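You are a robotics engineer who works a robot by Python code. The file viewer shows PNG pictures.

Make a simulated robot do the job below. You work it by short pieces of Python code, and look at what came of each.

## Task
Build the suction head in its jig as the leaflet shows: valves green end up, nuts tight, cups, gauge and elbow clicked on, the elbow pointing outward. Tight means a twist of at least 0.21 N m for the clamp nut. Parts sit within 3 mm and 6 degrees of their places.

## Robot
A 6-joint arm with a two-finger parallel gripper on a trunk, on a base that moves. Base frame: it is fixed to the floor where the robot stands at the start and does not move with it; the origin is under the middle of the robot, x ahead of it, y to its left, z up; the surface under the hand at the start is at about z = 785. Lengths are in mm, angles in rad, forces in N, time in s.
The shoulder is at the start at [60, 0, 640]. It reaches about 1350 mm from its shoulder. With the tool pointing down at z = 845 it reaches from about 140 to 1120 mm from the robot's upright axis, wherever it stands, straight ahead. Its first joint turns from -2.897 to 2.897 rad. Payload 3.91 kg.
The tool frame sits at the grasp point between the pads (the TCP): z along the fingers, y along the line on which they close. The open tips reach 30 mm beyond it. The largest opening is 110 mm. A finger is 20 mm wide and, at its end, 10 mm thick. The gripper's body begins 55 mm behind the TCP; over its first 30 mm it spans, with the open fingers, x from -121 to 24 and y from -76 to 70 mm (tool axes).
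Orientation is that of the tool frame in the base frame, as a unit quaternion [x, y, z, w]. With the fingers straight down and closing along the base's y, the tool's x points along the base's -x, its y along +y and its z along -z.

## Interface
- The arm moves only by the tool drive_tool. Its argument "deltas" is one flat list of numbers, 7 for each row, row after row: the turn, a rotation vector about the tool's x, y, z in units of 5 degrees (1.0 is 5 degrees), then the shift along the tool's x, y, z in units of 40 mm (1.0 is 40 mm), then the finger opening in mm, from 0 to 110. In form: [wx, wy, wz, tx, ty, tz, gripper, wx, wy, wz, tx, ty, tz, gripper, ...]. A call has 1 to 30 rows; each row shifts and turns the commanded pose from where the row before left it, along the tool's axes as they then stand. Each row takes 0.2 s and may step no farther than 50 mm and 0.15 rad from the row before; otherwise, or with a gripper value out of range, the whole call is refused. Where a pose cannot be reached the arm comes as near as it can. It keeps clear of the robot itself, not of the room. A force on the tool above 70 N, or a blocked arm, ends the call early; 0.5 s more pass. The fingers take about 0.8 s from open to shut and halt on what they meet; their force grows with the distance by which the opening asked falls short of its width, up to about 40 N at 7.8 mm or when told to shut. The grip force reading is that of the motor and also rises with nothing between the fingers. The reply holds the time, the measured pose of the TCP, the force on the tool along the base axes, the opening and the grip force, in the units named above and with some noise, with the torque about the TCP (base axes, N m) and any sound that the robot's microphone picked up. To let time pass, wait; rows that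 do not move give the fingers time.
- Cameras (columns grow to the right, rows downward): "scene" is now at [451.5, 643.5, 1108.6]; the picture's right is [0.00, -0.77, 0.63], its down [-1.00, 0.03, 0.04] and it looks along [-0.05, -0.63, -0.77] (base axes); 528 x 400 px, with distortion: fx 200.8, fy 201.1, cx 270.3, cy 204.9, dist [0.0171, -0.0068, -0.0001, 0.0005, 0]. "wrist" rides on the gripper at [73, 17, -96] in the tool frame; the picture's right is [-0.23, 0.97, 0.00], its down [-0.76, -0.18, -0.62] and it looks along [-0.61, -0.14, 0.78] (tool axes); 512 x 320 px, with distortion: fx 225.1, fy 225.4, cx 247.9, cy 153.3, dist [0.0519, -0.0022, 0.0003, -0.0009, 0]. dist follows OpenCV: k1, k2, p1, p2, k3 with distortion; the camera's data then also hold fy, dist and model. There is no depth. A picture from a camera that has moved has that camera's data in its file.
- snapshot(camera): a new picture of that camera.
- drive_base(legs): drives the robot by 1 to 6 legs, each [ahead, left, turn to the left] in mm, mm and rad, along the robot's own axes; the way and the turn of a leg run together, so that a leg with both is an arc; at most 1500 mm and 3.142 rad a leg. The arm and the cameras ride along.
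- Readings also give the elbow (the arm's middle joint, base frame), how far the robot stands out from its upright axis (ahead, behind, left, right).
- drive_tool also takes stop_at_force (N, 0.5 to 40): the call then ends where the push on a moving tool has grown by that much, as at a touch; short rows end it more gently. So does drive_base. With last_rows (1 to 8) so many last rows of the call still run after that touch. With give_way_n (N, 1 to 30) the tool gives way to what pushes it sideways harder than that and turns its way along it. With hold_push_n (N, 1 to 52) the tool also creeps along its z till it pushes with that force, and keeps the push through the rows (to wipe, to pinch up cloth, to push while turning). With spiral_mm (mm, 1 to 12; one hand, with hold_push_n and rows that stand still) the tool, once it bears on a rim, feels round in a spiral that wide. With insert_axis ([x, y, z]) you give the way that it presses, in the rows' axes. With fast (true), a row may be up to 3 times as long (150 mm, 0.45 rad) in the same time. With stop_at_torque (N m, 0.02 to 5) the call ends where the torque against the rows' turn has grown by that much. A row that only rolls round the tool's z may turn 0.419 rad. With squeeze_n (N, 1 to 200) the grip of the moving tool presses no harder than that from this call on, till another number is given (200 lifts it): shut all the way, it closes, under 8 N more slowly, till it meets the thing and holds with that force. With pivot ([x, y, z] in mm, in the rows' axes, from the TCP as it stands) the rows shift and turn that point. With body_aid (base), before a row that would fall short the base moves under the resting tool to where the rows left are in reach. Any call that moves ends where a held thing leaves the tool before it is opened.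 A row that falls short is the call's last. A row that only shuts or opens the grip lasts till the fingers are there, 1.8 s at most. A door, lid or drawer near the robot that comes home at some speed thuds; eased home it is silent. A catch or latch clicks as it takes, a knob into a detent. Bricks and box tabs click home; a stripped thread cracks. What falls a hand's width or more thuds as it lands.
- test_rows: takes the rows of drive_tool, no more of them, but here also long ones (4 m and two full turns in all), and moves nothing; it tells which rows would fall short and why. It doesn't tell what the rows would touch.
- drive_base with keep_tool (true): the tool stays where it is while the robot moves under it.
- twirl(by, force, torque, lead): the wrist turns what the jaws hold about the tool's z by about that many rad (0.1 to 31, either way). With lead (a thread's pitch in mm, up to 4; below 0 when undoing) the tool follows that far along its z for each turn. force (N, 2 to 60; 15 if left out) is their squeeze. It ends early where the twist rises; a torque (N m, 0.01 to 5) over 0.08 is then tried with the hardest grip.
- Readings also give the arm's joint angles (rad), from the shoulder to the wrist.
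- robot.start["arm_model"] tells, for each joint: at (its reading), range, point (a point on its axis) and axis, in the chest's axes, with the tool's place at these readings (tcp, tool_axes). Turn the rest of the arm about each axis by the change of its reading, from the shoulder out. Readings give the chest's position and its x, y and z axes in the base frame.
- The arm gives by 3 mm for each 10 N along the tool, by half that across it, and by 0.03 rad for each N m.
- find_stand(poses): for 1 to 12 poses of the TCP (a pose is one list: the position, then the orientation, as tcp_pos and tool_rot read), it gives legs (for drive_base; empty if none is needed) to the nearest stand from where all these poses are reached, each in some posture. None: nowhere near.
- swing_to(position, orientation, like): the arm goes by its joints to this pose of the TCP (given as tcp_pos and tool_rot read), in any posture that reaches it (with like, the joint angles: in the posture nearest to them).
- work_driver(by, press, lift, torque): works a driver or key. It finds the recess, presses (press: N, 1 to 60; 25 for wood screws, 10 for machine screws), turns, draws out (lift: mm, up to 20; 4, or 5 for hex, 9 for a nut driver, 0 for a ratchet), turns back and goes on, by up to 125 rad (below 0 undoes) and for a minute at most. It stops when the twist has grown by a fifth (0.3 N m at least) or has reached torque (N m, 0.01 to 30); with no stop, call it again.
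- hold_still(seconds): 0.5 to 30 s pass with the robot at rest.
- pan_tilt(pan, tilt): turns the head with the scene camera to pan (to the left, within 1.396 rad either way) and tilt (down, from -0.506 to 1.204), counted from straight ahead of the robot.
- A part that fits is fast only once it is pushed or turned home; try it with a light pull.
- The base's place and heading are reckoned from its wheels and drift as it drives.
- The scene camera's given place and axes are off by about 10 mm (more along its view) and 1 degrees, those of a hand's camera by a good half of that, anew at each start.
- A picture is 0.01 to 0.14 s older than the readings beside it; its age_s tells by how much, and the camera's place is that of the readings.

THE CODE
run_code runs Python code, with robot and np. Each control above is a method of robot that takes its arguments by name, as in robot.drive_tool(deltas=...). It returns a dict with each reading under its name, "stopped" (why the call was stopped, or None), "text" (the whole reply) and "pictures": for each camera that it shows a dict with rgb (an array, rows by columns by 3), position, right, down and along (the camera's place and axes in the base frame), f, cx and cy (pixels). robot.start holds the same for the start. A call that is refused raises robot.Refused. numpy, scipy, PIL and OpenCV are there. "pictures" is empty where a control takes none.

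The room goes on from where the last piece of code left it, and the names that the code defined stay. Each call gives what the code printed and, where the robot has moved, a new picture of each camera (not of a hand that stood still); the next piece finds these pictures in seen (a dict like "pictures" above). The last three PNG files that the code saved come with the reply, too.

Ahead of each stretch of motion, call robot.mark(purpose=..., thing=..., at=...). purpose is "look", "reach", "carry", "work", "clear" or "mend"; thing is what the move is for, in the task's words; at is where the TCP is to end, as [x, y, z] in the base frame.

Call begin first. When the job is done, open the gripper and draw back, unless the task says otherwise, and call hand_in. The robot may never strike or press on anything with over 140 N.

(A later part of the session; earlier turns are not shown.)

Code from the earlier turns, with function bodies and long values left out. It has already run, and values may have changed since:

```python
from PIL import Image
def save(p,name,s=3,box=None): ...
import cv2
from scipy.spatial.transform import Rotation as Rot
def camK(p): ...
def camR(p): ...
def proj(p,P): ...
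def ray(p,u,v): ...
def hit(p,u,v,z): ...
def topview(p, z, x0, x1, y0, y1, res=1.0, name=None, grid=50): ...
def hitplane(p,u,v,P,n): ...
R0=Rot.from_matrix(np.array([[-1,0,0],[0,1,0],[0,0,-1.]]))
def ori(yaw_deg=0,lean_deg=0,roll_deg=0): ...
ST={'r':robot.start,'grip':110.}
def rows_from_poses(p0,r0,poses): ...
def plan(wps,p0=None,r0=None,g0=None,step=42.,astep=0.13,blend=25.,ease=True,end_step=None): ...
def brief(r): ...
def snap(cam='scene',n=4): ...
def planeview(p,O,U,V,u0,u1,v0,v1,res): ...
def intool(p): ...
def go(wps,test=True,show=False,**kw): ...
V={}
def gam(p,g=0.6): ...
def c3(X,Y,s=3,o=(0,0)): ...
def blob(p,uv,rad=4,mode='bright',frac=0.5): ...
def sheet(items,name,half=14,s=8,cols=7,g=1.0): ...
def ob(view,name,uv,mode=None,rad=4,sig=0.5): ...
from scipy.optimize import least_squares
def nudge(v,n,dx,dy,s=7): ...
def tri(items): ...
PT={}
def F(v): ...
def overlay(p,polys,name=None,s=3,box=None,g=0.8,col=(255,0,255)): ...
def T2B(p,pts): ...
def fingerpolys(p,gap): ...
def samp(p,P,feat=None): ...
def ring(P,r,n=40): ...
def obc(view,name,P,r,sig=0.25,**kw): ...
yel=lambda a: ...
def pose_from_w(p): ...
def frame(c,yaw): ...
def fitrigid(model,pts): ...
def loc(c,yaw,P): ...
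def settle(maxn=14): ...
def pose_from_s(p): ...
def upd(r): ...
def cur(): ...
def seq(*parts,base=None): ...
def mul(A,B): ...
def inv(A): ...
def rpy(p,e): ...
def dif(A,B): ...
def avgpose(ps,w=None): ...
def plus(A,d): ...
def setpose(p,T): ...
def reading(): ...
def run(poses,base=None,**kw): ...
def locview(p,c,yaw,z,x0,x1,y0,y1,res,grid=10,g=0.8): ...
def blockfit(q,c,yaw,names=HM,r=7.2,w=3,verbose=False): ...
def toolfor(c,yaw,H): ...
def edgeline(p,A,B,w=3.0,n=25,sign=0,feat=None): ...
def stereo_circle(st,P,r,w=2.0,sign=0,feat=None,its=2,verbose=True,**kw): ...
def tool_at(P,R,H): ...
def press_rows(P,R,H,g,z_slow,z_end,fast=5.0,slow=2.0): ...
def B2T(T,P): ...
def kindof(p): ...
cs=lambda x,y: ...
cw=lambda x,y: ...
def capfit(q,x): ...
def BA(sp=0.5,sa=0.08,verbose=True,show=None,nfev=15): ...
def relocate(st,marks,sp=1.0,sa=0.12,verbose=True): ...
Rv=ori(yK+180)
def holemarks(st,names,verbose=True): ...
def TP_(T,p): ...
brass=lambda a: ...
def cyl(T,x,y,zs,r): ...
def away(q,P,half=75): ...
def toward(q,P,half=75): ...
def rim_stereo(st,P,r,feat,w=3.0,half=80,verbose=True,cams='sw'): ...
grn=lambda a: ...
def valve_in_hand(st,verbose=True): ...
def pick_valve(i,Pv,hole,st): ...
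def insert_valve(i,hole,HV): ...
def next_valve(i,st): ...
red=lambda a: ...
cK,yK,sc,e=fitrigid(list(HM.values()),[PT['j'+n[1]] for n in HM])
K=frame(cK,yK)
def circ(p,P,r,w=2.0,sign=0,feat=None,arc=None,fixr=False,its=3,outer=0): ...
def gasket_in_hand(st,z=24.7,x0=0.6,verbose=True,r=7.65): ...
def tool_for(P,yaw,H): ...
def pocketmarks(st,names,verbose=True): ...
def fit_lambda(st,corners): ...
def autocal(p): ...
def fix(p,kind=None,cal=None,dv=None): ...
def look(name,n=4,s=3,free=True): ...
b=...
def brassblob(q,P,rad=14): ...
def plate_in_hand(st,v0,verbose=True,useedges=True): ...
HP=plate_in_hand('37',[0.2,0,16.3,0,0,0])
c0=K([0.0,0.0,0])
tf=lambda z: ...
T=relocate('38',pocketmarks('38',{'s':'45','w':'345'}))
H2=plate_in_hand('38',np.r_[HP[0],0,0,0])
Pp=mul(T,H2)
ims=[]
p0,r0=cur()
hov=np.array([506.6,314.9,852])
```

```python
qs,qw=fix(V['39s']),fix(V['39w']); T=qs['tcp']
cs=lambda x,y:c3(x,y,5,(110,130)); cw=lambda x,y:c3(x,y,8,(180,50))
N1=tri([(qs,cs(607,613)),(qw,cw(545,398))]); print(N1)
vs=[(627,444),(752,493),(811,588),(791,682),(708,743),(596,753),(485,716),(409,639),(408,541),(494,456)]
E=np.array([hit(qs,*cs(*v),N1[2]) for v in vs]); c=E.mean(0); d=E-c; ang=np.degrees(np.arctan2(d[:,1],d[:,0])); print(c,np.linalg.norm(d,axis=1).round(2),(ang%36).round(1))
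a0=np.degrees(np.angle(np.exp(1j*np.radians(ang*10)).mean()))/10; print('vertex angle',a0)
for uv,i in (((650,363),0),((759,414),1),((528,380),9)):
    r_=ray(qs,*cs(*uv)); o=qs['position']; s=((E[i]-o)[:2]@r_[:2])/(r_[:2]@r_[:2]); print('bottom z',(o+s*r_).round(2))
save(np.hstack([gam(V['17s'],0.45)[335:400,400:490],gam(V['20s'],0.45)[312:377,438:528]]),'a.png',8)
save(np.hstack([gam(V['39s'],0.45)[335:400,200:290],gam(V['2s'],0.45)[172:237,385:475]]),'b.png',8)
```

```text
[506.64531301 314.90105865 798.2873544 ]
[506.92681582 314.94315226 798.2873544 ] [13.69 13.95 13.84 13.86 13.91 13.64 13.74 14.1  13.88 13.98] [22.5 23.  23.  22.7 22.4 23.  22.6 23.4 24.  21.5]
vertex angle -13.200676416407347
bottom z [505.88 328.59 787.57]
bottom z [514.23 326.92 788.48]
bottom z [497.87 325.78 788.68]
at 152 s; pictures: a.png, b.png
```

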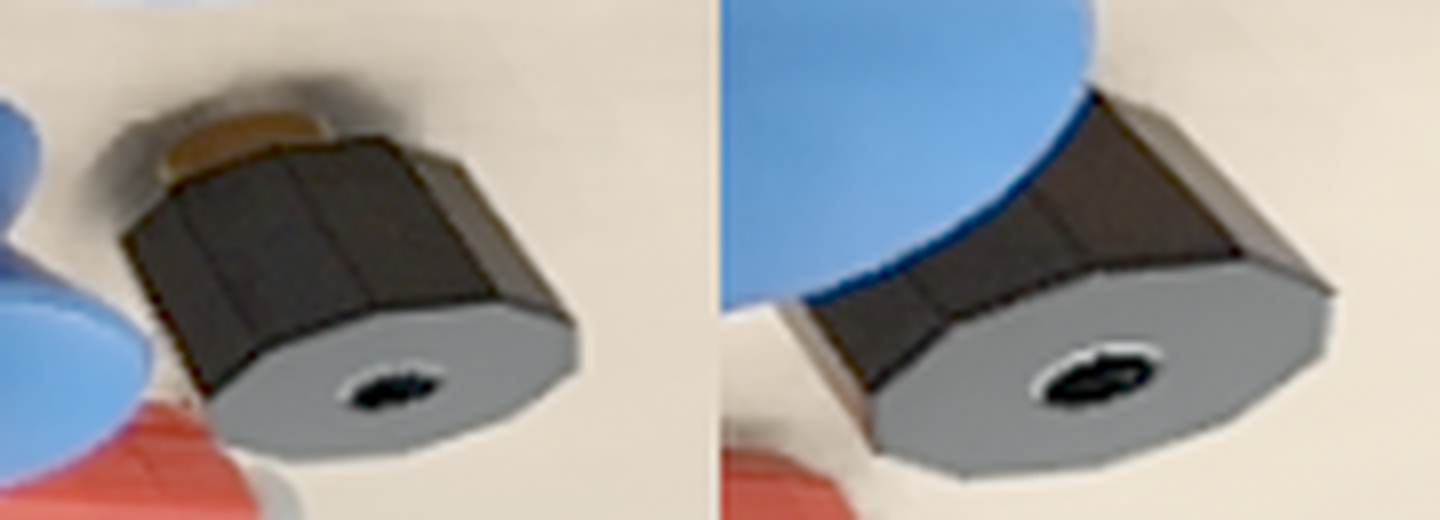

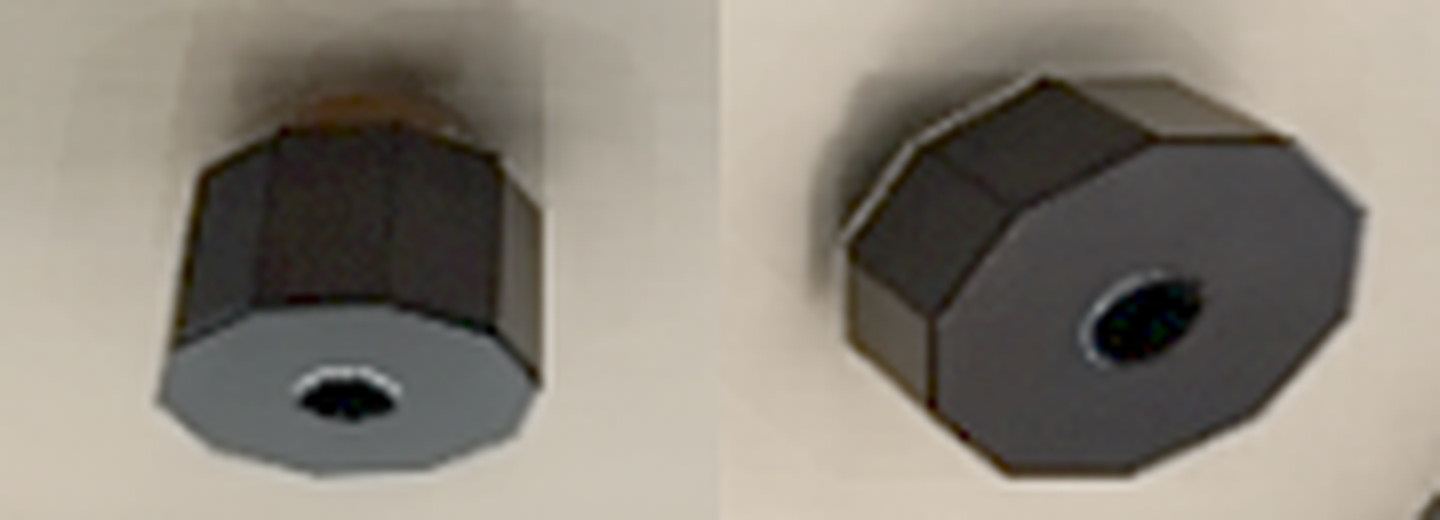

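```python
Rn=ori(94.8); tgt=np.array([506.8,314.9,814.5])
robot.mark(purpose='reach',thing='nut 1',at=tgt.tolist())
r=run(seq(('m',[(tgt+[0,0,14],Rn,39),(tgt,Rn,38)],dict(step=16,end_step=4,blend=5)),('g',28),('g',15)))
assert 24.5<r['finger_gap']<28.5
S=K([-70,0,0]); hov=np.array([S[0],S[1],887]); p0,r0=cur()
robot.mark(purpose='carry',thing='nut 1',at=hov.tolist())
r=run(seq(('m',[(p0+[0,0,72],Rn,15),(hov+[10,0,10],Rv,15),(hov,Rv,15)],dict(step=38,end_step=5,blend=22)),('w',1)))
look('40',s=0); save(gam(V['40s'],0.55),'s.png',5,(90,170,380,400)); save(gam(V['40w'],0.5),'w.png',7,(160,20,340,170))
```

```text
t 153.8 tcp [506.9 314.  814.9] rpy [ 0.08  0.08 94.62] F [-1.1, -0.7, 0.1] T [0.03, -0.01, -0.01] gap 27.1 gf 40.0 stop None
    mean force: [0.04, 0.26, -0.26] | joints allow a turn about the tool's z of: [4.014, -1.92]
    read-aim [ 0.1  -0.9   0.4  -0.08  0.08 -0.18]
t 156.8 tcp [269.1 329.3 887.8] rpy [ -0.14   0.18 102.59] F [0.7, -0.1, -0.2] T [-0.05, -0.02, -0.02] gap 26.6 gf 40.1 stop None
    joints allow a turn about the tool's z of: [3.665, -2.094]
    read-aim [-0.17 -0.73  0.8  -0.14 -0.18 -0.42]
pose [269.29 329.51 887.8 ] rpy [ -0.11   0.1  102.79] spread [0.2 0.1 1.3] meas-cmd [-0.91 -2.27 -1.34  0.45 -0.49 -0.56]
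at 157 s; pictures: scene, wrist, s.png, w.png
```

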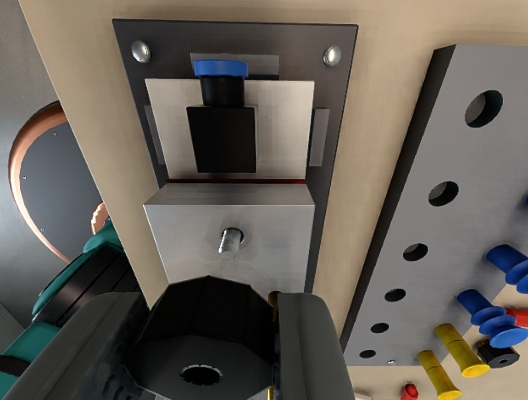

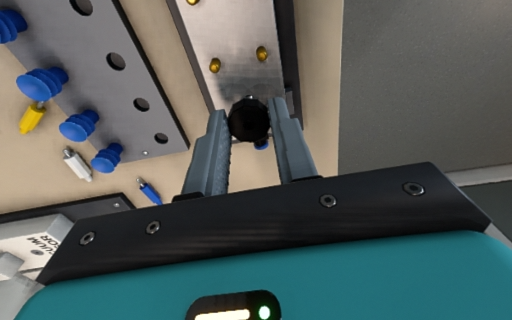

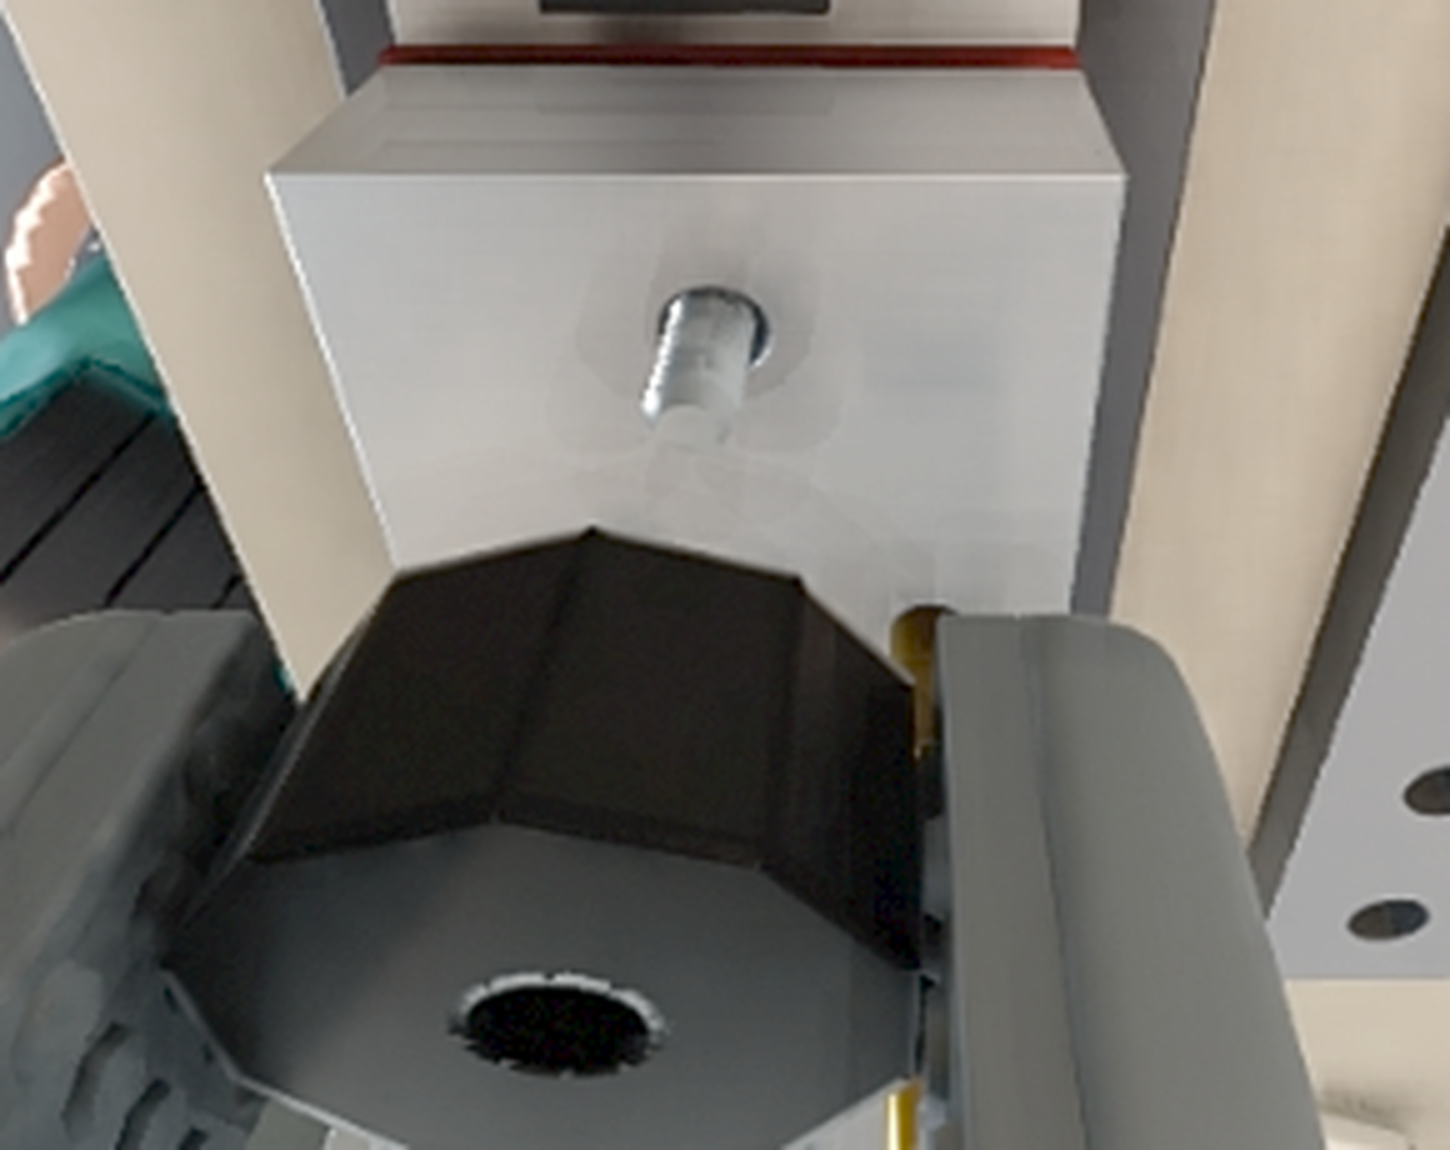

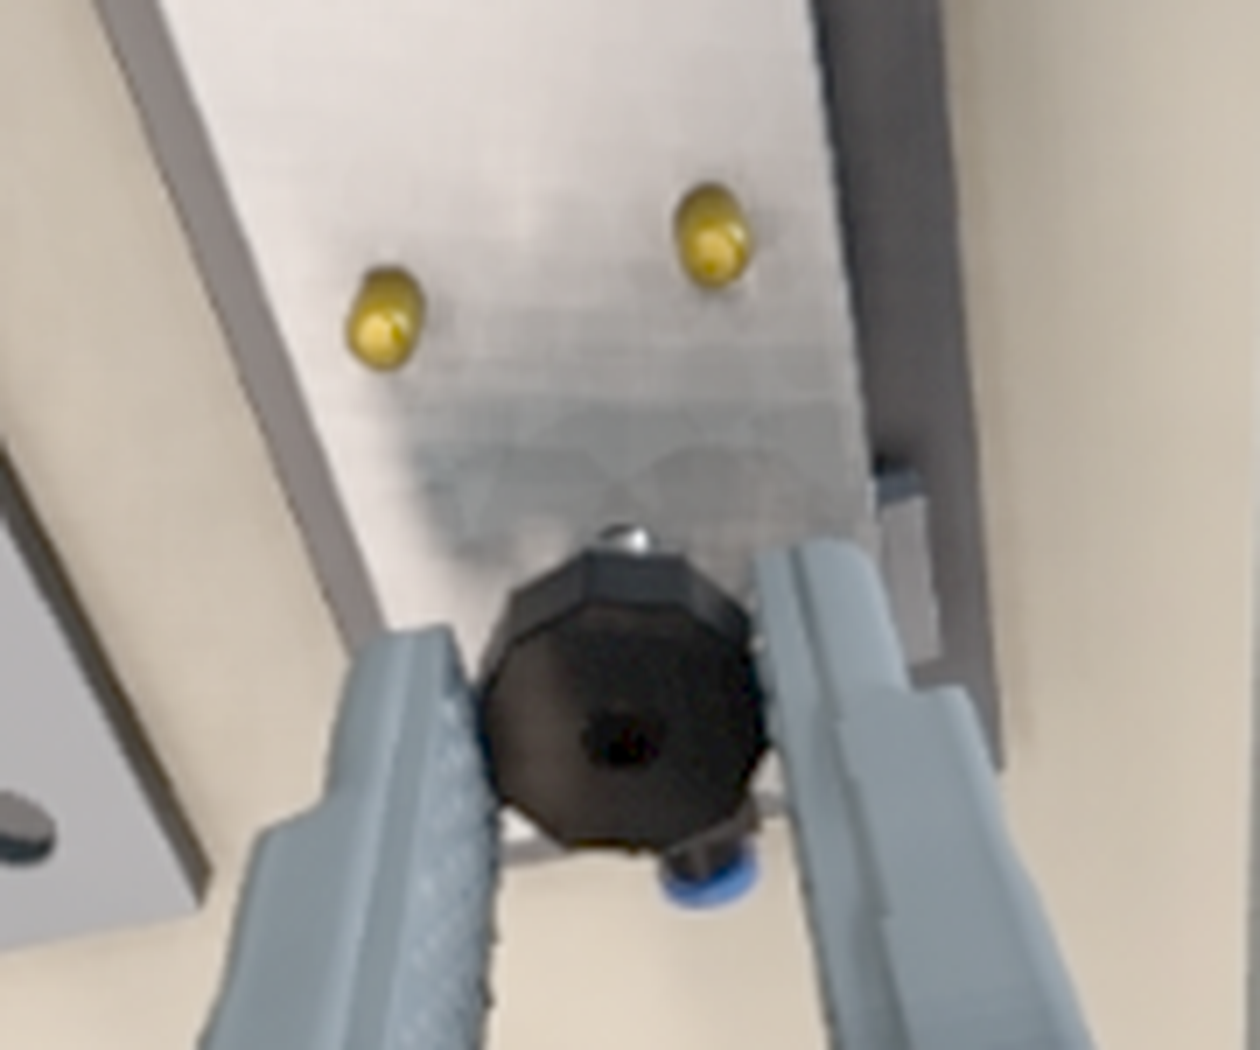

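```python
T=relocate('40',pocketmarks('40',{'s':'1234','w':'123'}))
qs,qw=fix(V['40s']),fix(V['40w'])
cs=lambda x,y:c3(x,y,5,(90,170)); cw=lambda x,y:c3(x,y,7,(160,20))
zP=cK[2]+21.05
for uv in ((266,174),(1127,176)): print('plate corner',loc(cK,yK,hit(qs,*cs(*uv),zP)).round(2))
print('plate hole',loc(cK,yK,circ(qs,K([-70,0,21.05]),3.75,w=1.2,sign=1,arc=toward(qs,K([-70,0,21]),100),fixr=True)[0]).round(2))
print('stud top',loc(cK,yK,hit(qs,*cs(689,429),cK[2]+31.3)).round(2))
def nut_fit(qs,qw,top_s,bot_s,top_w,v0=(0,0,16.2,0,0,0),Rc=13.85):
    """vertices are numbered from the tool's -x, in steps of 36 deg toward -y"""
    T=qs['tcp']
    def M(k,z): a=np.radians(36*k); return np.array([-Rc*np.cos(a),-Rc*np.sin(a),z]) if k is not None else np.array([0,0,z])
    ob_=[(qs,M(k,0),uv) for k,uv in top_s]+[(qs,M(k,10),uv) for k,uv in bot_s]+[(qw,M(k,0),uv) for k,uv in top_w]
    f=lambda v:np.concatenate([proj(q,TP_(T,v[:3]+Rot.from_rotvec(v[3:],degrees=True).apply(m)))[0]-uv for q,m,uv in ob_]+[v[3:]/[1,2,10]])
    s=least_squares(f,np.array(v0,float),loss='soft_l1',f_scale=0.7); print('nut in hand',s.x.round(2),'res',s.fun.round(1))
    return s.x[:3],Rot.from_rotvec(s.x[3:],degrees=True)
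HN=nut_fit(qs,qw,[(None,cs(557,1024)),(0,cs(496,820)),(1,cs(763,866)),(-1,cs(248,858)),(2,cs(922,972)),(-2,cs(163,966)),(-3,cs(238,1080)),(3,cs(912,1078))],[(0,cs(593,526)),(1,cs(801,577)),(-1,cs(395,575))],[(None,cw(622,741)),(5,cw(585,600)),(-1,cw(735,815)),(0,cw(660,856)),(1,cw(565,850))])
b=HN[0]+HN[1].apply([0,0,16]); print('hub bottom',b.round(2),loc(cK,yK,TP_(T,b)).round(2))
overlay(qs,[ring(K([-70,0,21.05]),3.75),ring(K([-70,0,29.3]),2.9),ring(K([-70,0,31.3]),1.9)],'a.png',14,(200,215,265,275),g=0.9);
```

```text
s 1 [-1.24 -0.55  0.  ] 7.31 0.04
s 2 [-1.6  -0.61  0.  ] 7.28 0.06
s 3 [-2.07 -0.73  0.  ] 7.23 0.06
s 4 [-1.85 -0.55  0.  ] 7.15 0.08
w 1 [-1.3  -0.49  0.  ] 7.11 0.09
w 2 [-1.56 -0.56  0.  ] 7.17 0.08
w 3 [-1.67 -0.57  0.  ] 7.21 0.06
relocated by [ 0.62 -1.25  0.28 -0.02 -0.02 -0.04] res [0.7 0.1 0.4 0.1 0.1 0.2 0.4]
plate corner [-81.95 -28.18  21.05]
plate corner [-82.37  28.18  21.05]
plate hole [-69.66   0.08  21.05]
stud top [-69.61   0.02  31.3 ]
Traceback (most recent call last):
  File "code83", line 17, in <module>
    HN=nut_fit(qs,qw,[(None,cs(557,1024)),(0,cs(496,820)),(1,cs(763,866)),(-1,cs(248,858)),(2,cs(922,972)),(-2,cs(163,966)),(-3,cs(238,1080)),(3,cs(912,1078))],[(0,cs(593,526)),(1,cs(801,577)),(-1,cs(395,575))],[(None,cw(622,741)),(5,cw(585,600)),(-1,cw(735,815)),(0,cw(660,856)),(1,cw(565,850))])
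  File "code83", line 13, in nut_fit
    ob_=[(qs,M(k,0),uv) for k,uv in top_s]+[(qs,M(k,10),uv) for k,uv in bot_s]+[(qw,M(k,0),uv) for k,uv in top_w]
             ~^^^^^
  File "code83", line 12, in M
    def M(k,z): a=np.radians(36*k); return np.array([-Rc*np.cos(a),-Rc*np.sin(a),z]) if k is not None else np.array([0,0,z])
                             ~~^~
TypeError: unsupported operand type(s) for *: 'int' and 'NoneType'
at 157 s; pictures: none, as the robot has not moved
```

```python
def nut_fit(qs,qw,top_s,bot_s,top_w,v0=(0,0,16.2,0,0,0),Rc=13.85):
    T=qs['tcp']
    def M(k,z):
        if k is None: return np.array([0,0,z])
        a=np.radians(36*k); return np.array([-Rc*np.cos(a),-Rc*np.sin(a),z])
    ob_=[(qs,M(k,0),uv) for k,uv in top_s]+[(qs,M(k,10),uv) for k,uv in bot_s]+[(qw,M(k,0),uv) for k,uv in top_w]
    f=lambda v:np.concatenate([proj(q,TP_(T,v[:3]+Rot.from_rotvec(v[3:],degrees=True).apply(m)))[0]-uv for q,m,uv in ob_]+[v[3:]/[1,2,10]])
    s=least_squares(f,np.array(v0,float),loss='soft_l1',f_scale=0.7); print('nut in hand',s.x.round(2),'res',s.fun.round(1))
    return s.x[:3],Rot.from_rotvec(s.x[3:],degrees=True)
HN=nut_fit(qs,qw,[(None,cs(557,1024)),(0,cs(496,820)),(1,cs(763,866)),(-1,cs(248,858)),(2,cs(922,972)),(-2,cs(163,966)),(-3,cs(238,1080)),(3,cs(912,1078))],[(0,cs(593,526)),(1,cs(801,577)),(-1,cs(395,575))],[(None,cw(622,741)),(5,cw(585,600)),(-1,cw(735,815)),(0,cw(660,856)),(1,cw(565,850))])
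b=HN[0]+HN[1].apply([0,0,16]); print('hub bottom',b.round(2),loc(cK,yK,TP_(T,b)).round(2))
overlay(qs,[ring(K([-70,0,21.05]),3.75),ring(K([-70,0,29.3]),2.9),ring(K([-70,0,31.3]),1.9)],'a.png',14,(200,215,265,275),g=0.9);
```

```text
nut in hand [-0.22 -0.25 16.88  0.45 -1.    0.16] res [ 0.7  0.1 -0.2 -1.3  0.9 -0.5  0.4  0.1 -0.5  0.  -0.1 -0.3 -0.2 -1.6  0.2  0.1 -1.2  3.7 -0.8  3.2 -0.6  2.5 -0.4 -0.2 -0.2  0.4 -0.9  1.  -1.4  0.6 -0.5
  0.7  0.4 -0.5  0. ]
hub bottom [-0.5  -0.38 32.88] [-68.56   0.69  45.26]
at 157 s; pictures: a.png
```

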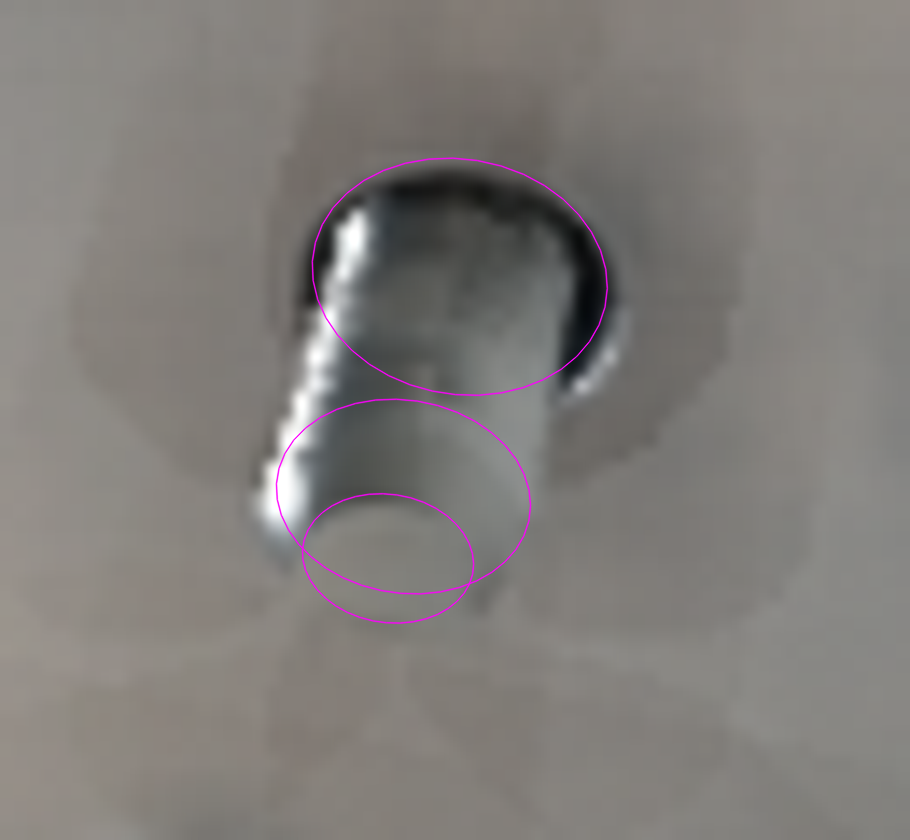

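```python
HNb=np.array([-0.2,-0.2,32.8]); S1=K([-69.65,0.03,0])
robot.mark(purpose='carry',thing='nut 1',at=tool_at([S1[0],S1[1],839],Rv,HNb).tolist())
r=run(press_rows(S1,Rv,HNb,15,844,830,fast=4,slow=1.5),stop_at_force=5)
look('41',s=0,free=False); T=relocate('41',pocketmarks('41',{'s':'1234','w':'123'},verbose=False)); print('hub bottom',loc(cK,yK,TP_(T,HNb)))
save(gam(V['41s'],0.55),'s.png',5,(90,170,380,400))
```

```text
t 159.6 tcp [268.6 331.1 867.9] rpy [  0.09   0.07 103.24] F [0.3, -0.9, 1.0] T [-0.01, 0.09, 0.0] gap 26.6 gf 39.9 stop stopped in row 12: the force on the tool changed by as much as was asked; the commanded pose now lies on the row's line, as far along as the tool got
    joints allow a turn about the tool's z of: [3.665, -2.094] | stopped in row 12: the force on the tool changed by as much as was asked; the commanded pose now lies on the row's line, as far along as the tool got
    read-aim [-0.62  1.65  5.1  -0.09  0.07  0.22]
pose [268.96 330.58 867.95] rpy [  0.09   0.14 103.25] spread [0.6 1.1 0.8]
relocated by [ 0.59 -0.67  0.29 -0.03 -0.02 -0.04] res [0.9 0.1 0.4 0.1 0.  0.2 0.5]
hub bottom [-69.92496302   0.40612628  25.50247403]
at 160 s; pictures: scene, wrist, s.png
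```

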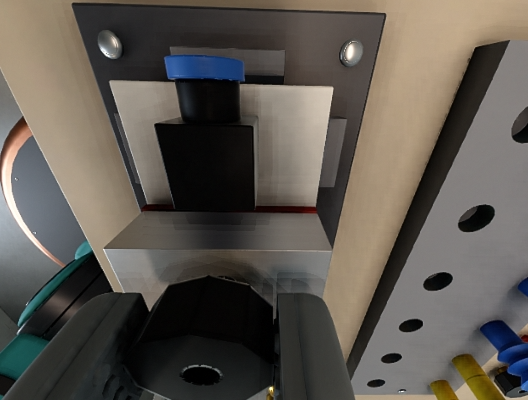

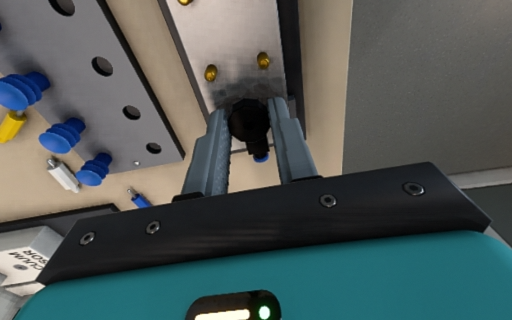

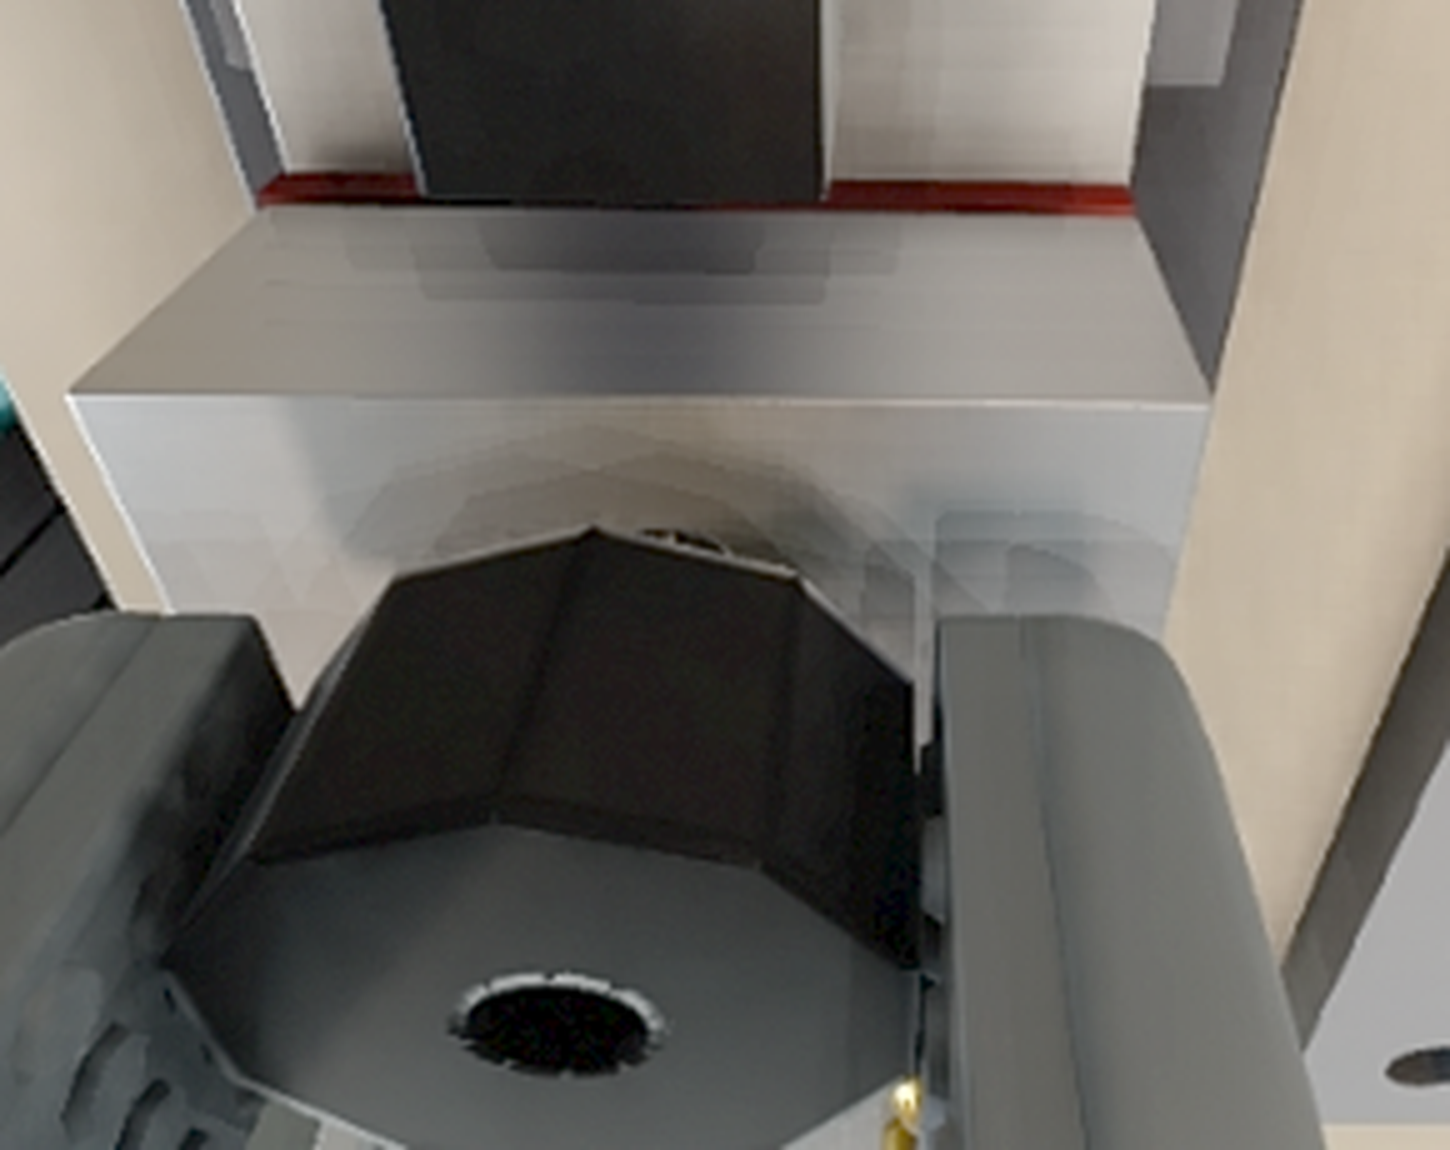

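```python
def twirl(**kw):
    r=upd(robot.twirl(**kw)); ST['cmd']=None; ST['grip']=r['finger_gap']; brief(r); print(r['joint angles']); return r
p0,r0=cur()
robot.mark(purpose='work',thing='nut 1',at=(p0+[0,0,-2]).tolist())
r=twirl(by=12.6,force=15,torque=0.32,lead=1.0)
look('42',free=False)
```

```text
t 198.8 tcp [269.  330.  867.5] rpy [  0.29  -0.36 -78.31] F [0.3, -0.2, -0.3] T [0.01, 0.01, 0.0] gap 42.1 gf 0.0 stop None
    mean force: [-0.03, 0.18, 0.0] | fingers rolled: 12.601 | strokes: 5
[-1.014, -0.316, 0.0, 2.238, -0.01, 1.22, 2.384]
pose [269.24 329.87 867.09] rpy [  0.31  -0.33 -78.29] spread [1.4 1.8 0.7]
at 199 s; pictures: scene, wrist, s.png, w.png
```

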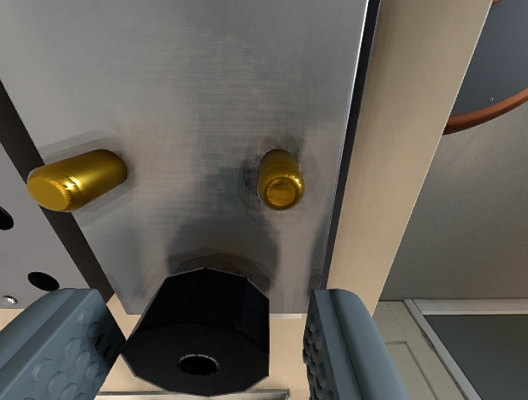

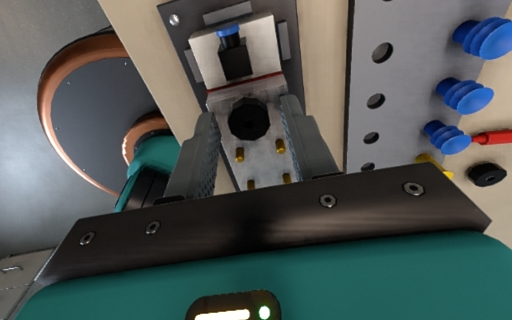

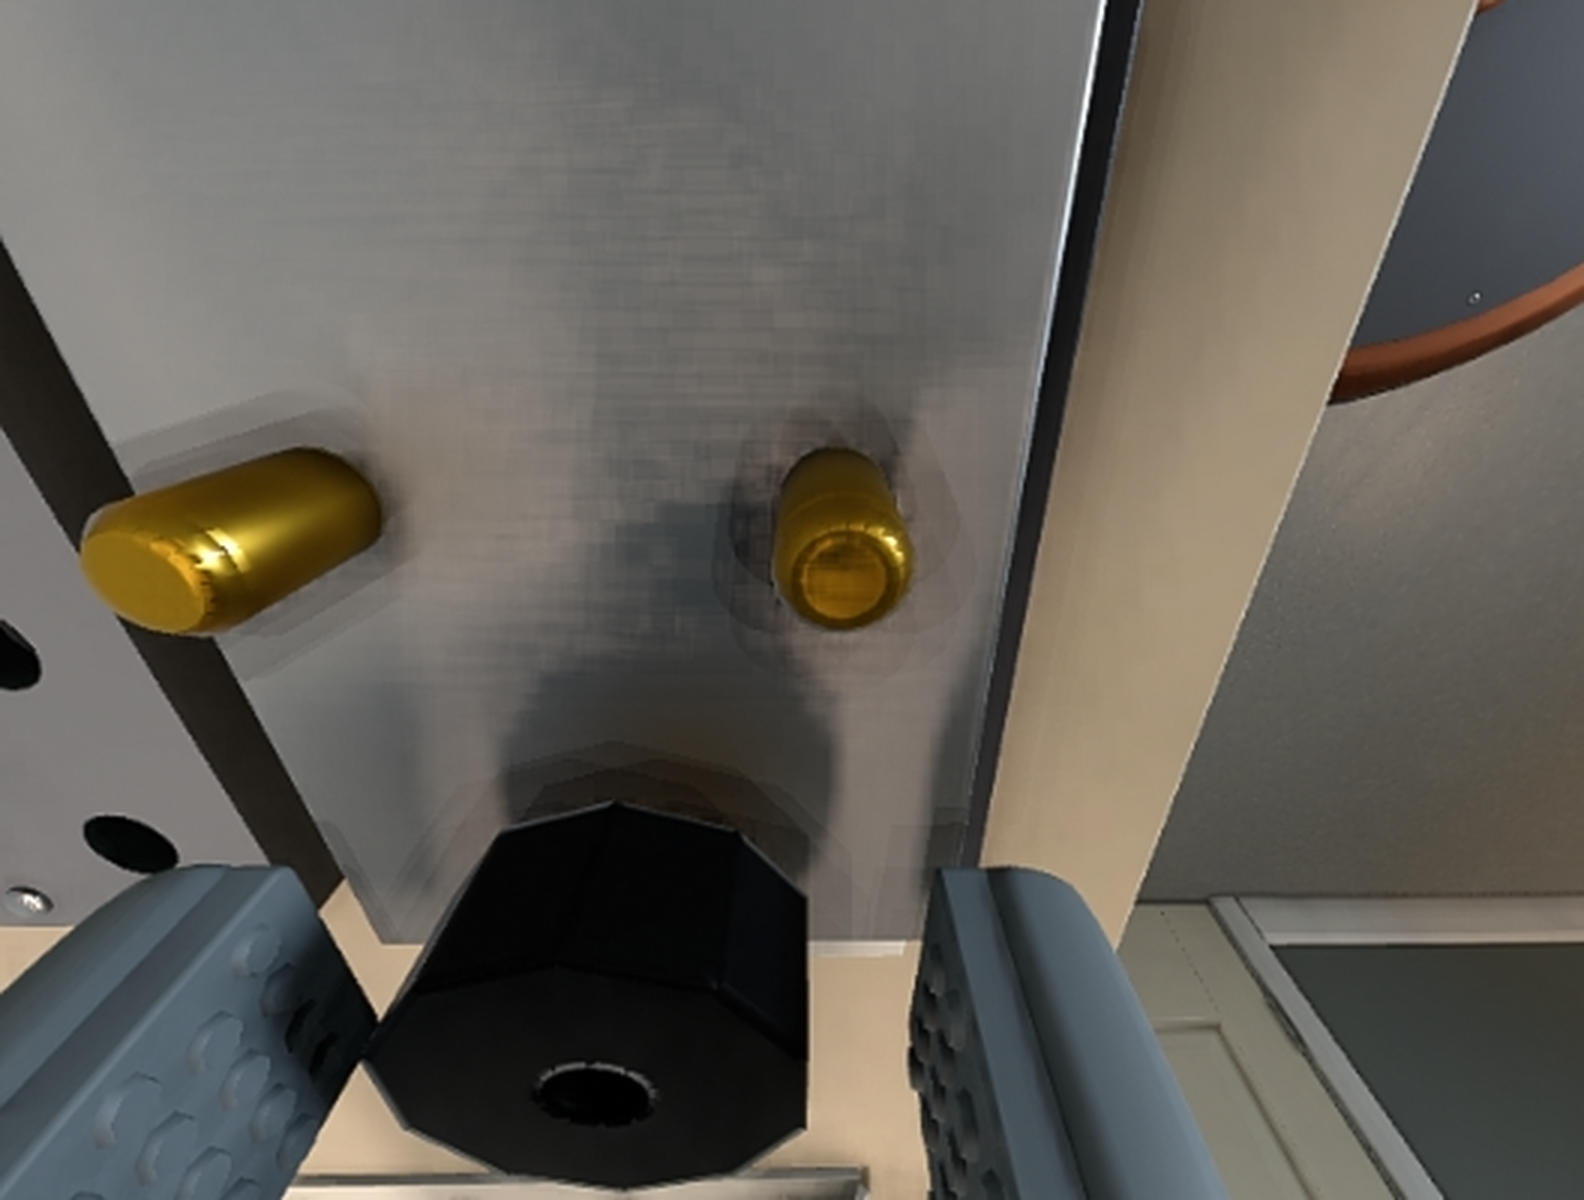

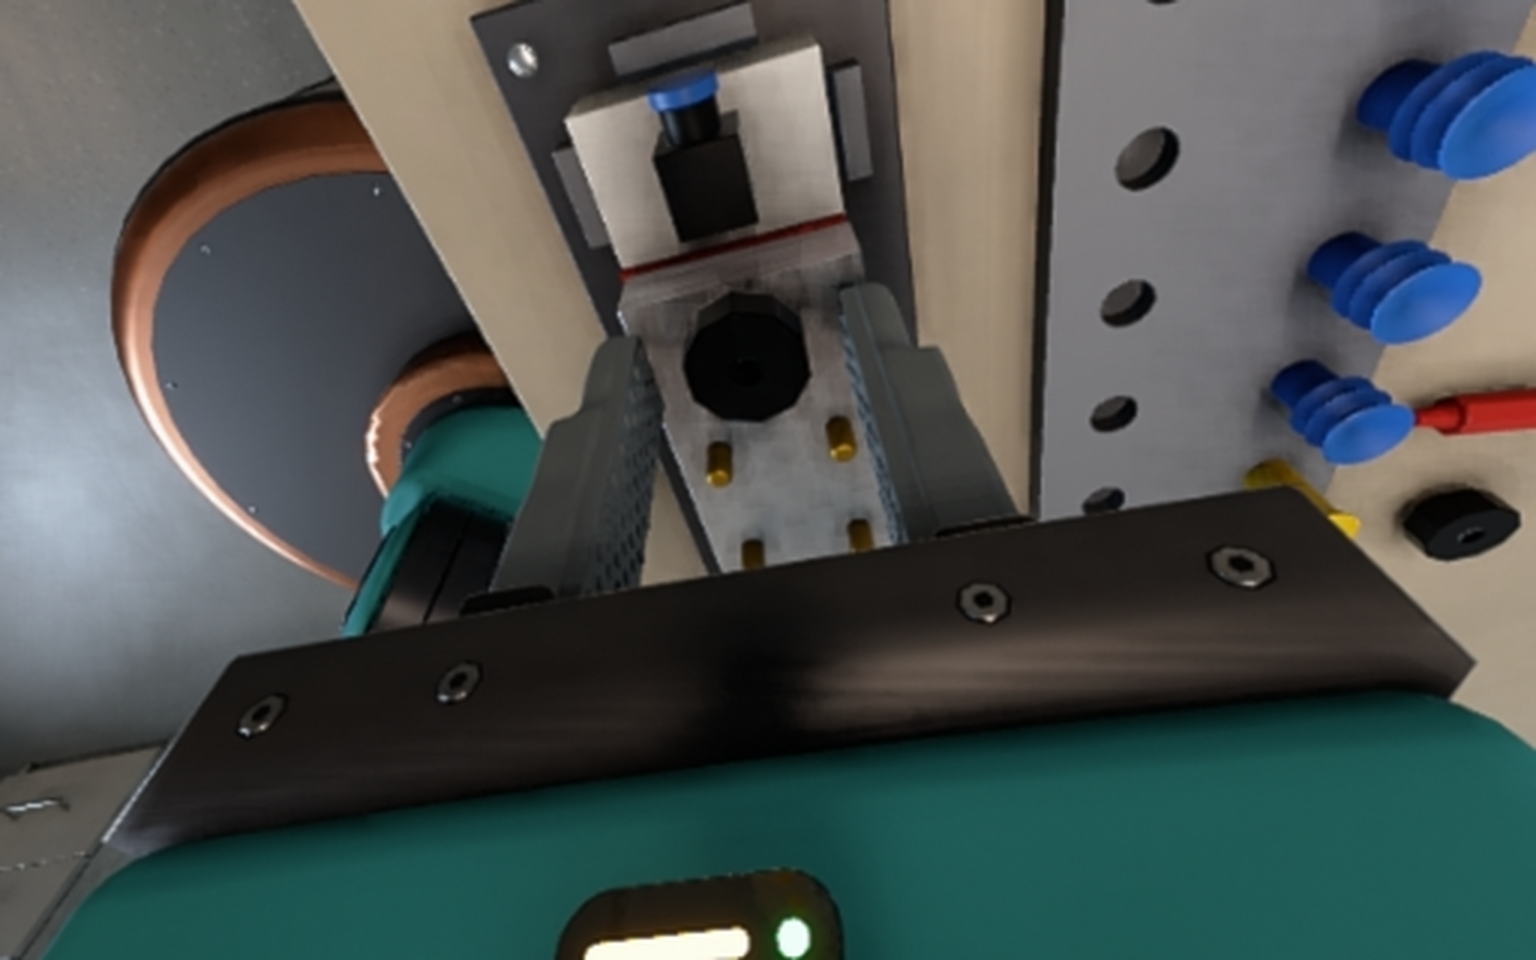

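```python
T=relocate('42',pocketmarks('42',{'s':'1','w':'123'},verbose=False)+[('w',PT['D'],c3(522,60),0.5),('s',PT['F'],c3(30,901),1.5)])
qs,qw=fix(V['42s']),fix(V['42w'])
P=tri([(qs,c3(595,1093)),(qw,c3(747,371))]); print('nut top',loc(cK,yK,P).round(2),'in tool',B2T(T,P).round(2))
print('before',loc(cK,yK,TP_(V['41s']['tcp'],HN[0])).round(2))
for a,b in (((843,579),(719,478)),((142,580),(844,452))): print('nipple top',loc(cK,yK,tri([(qs,c3(*a)),(qw,c3(*b))])).round(2))
```

```text
skip w 1 None
relocated by [-0.12 -0.16 -0.06 -0.08  0.01 -0.12] res [0.1 0.3 0.3 1.3 1.9]
nut top [-69.87   0.17  38.97] in tool [ 0.29  0.28 18.11]
before [-69.99   0.48  41.42]
nipple top [-37.27 -15.16  32.81]
nipple top [-37.14  17.01  32.82]
at 199 s; pictures: none, as the robot has not moved
```

```python
p0,r0=cur()
robot.mark(purpose='work',thing='nut 1',at=(p0+[0,0,-2]).tolist())
r=twirl(by=22,force=15,torque=0.32,lead=1.2); print(r['text'])
look('43',free=False)
```

```text
t 266.2 tcp [268.9 331.4 866.5] rpy [-0.29 -0.29 22.49] F [-0.3, -0.4, 0.5] T [-0.01, -0.02, 0.0] gap 42.8 gf 0.0 stop the twist at the wrist rose to the torque asked for
    mean force: [-0.39, 0.05, -0.13] | fingers rolled: 13.84 | strokes: 7 | stopped: the twist at the wrist rose to the torque asked for
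[-1.012, -0.314, 0.0, 2.236, -0.009, 1.218, 0.621]
time_s: 266.2
tcp_pos: [268.9, 331.4, 866.5]
tool_rot: [-0.195, 0.981, -0.002, 0.003]
force: [-0.3, -0.4, 0.5]
mean force: [-0.39, 0.05, -0.13]
torque: [-0.01, -0.02, 0.0]
finger_gap: 42.8
finger_force: 0.0
joint angles: [-1.012, -0.314, 0.0, 2.236, -0.009, 1.218, 0.621]
elbow: [-15.2, -118.3, 1219.3]
robot x, y, heading: [0.9, -0.3, -0.001]
stands out: [385.0, 305.0, 405.0, 305.0]
chest position: [61.5, -0.1, 639.2]
chest axes: [[1.0, 0.0, -0.0012], [0.0, 1.0, -0.0004], [0.0012, 0.0004, 1.0]]
head pan, tilt: [0.0, 0.497]
fingers rolled: 13.84
strokes: 7
stopped: the twist at the wrist rose to the torque asked for
pose [269.17 330.43 866.77] rpy [-0.34 -0.23 22.55] spread [0.5 1.9 0.8]
at 266 s; pictures: scene, wrist, s.png, w.png
```

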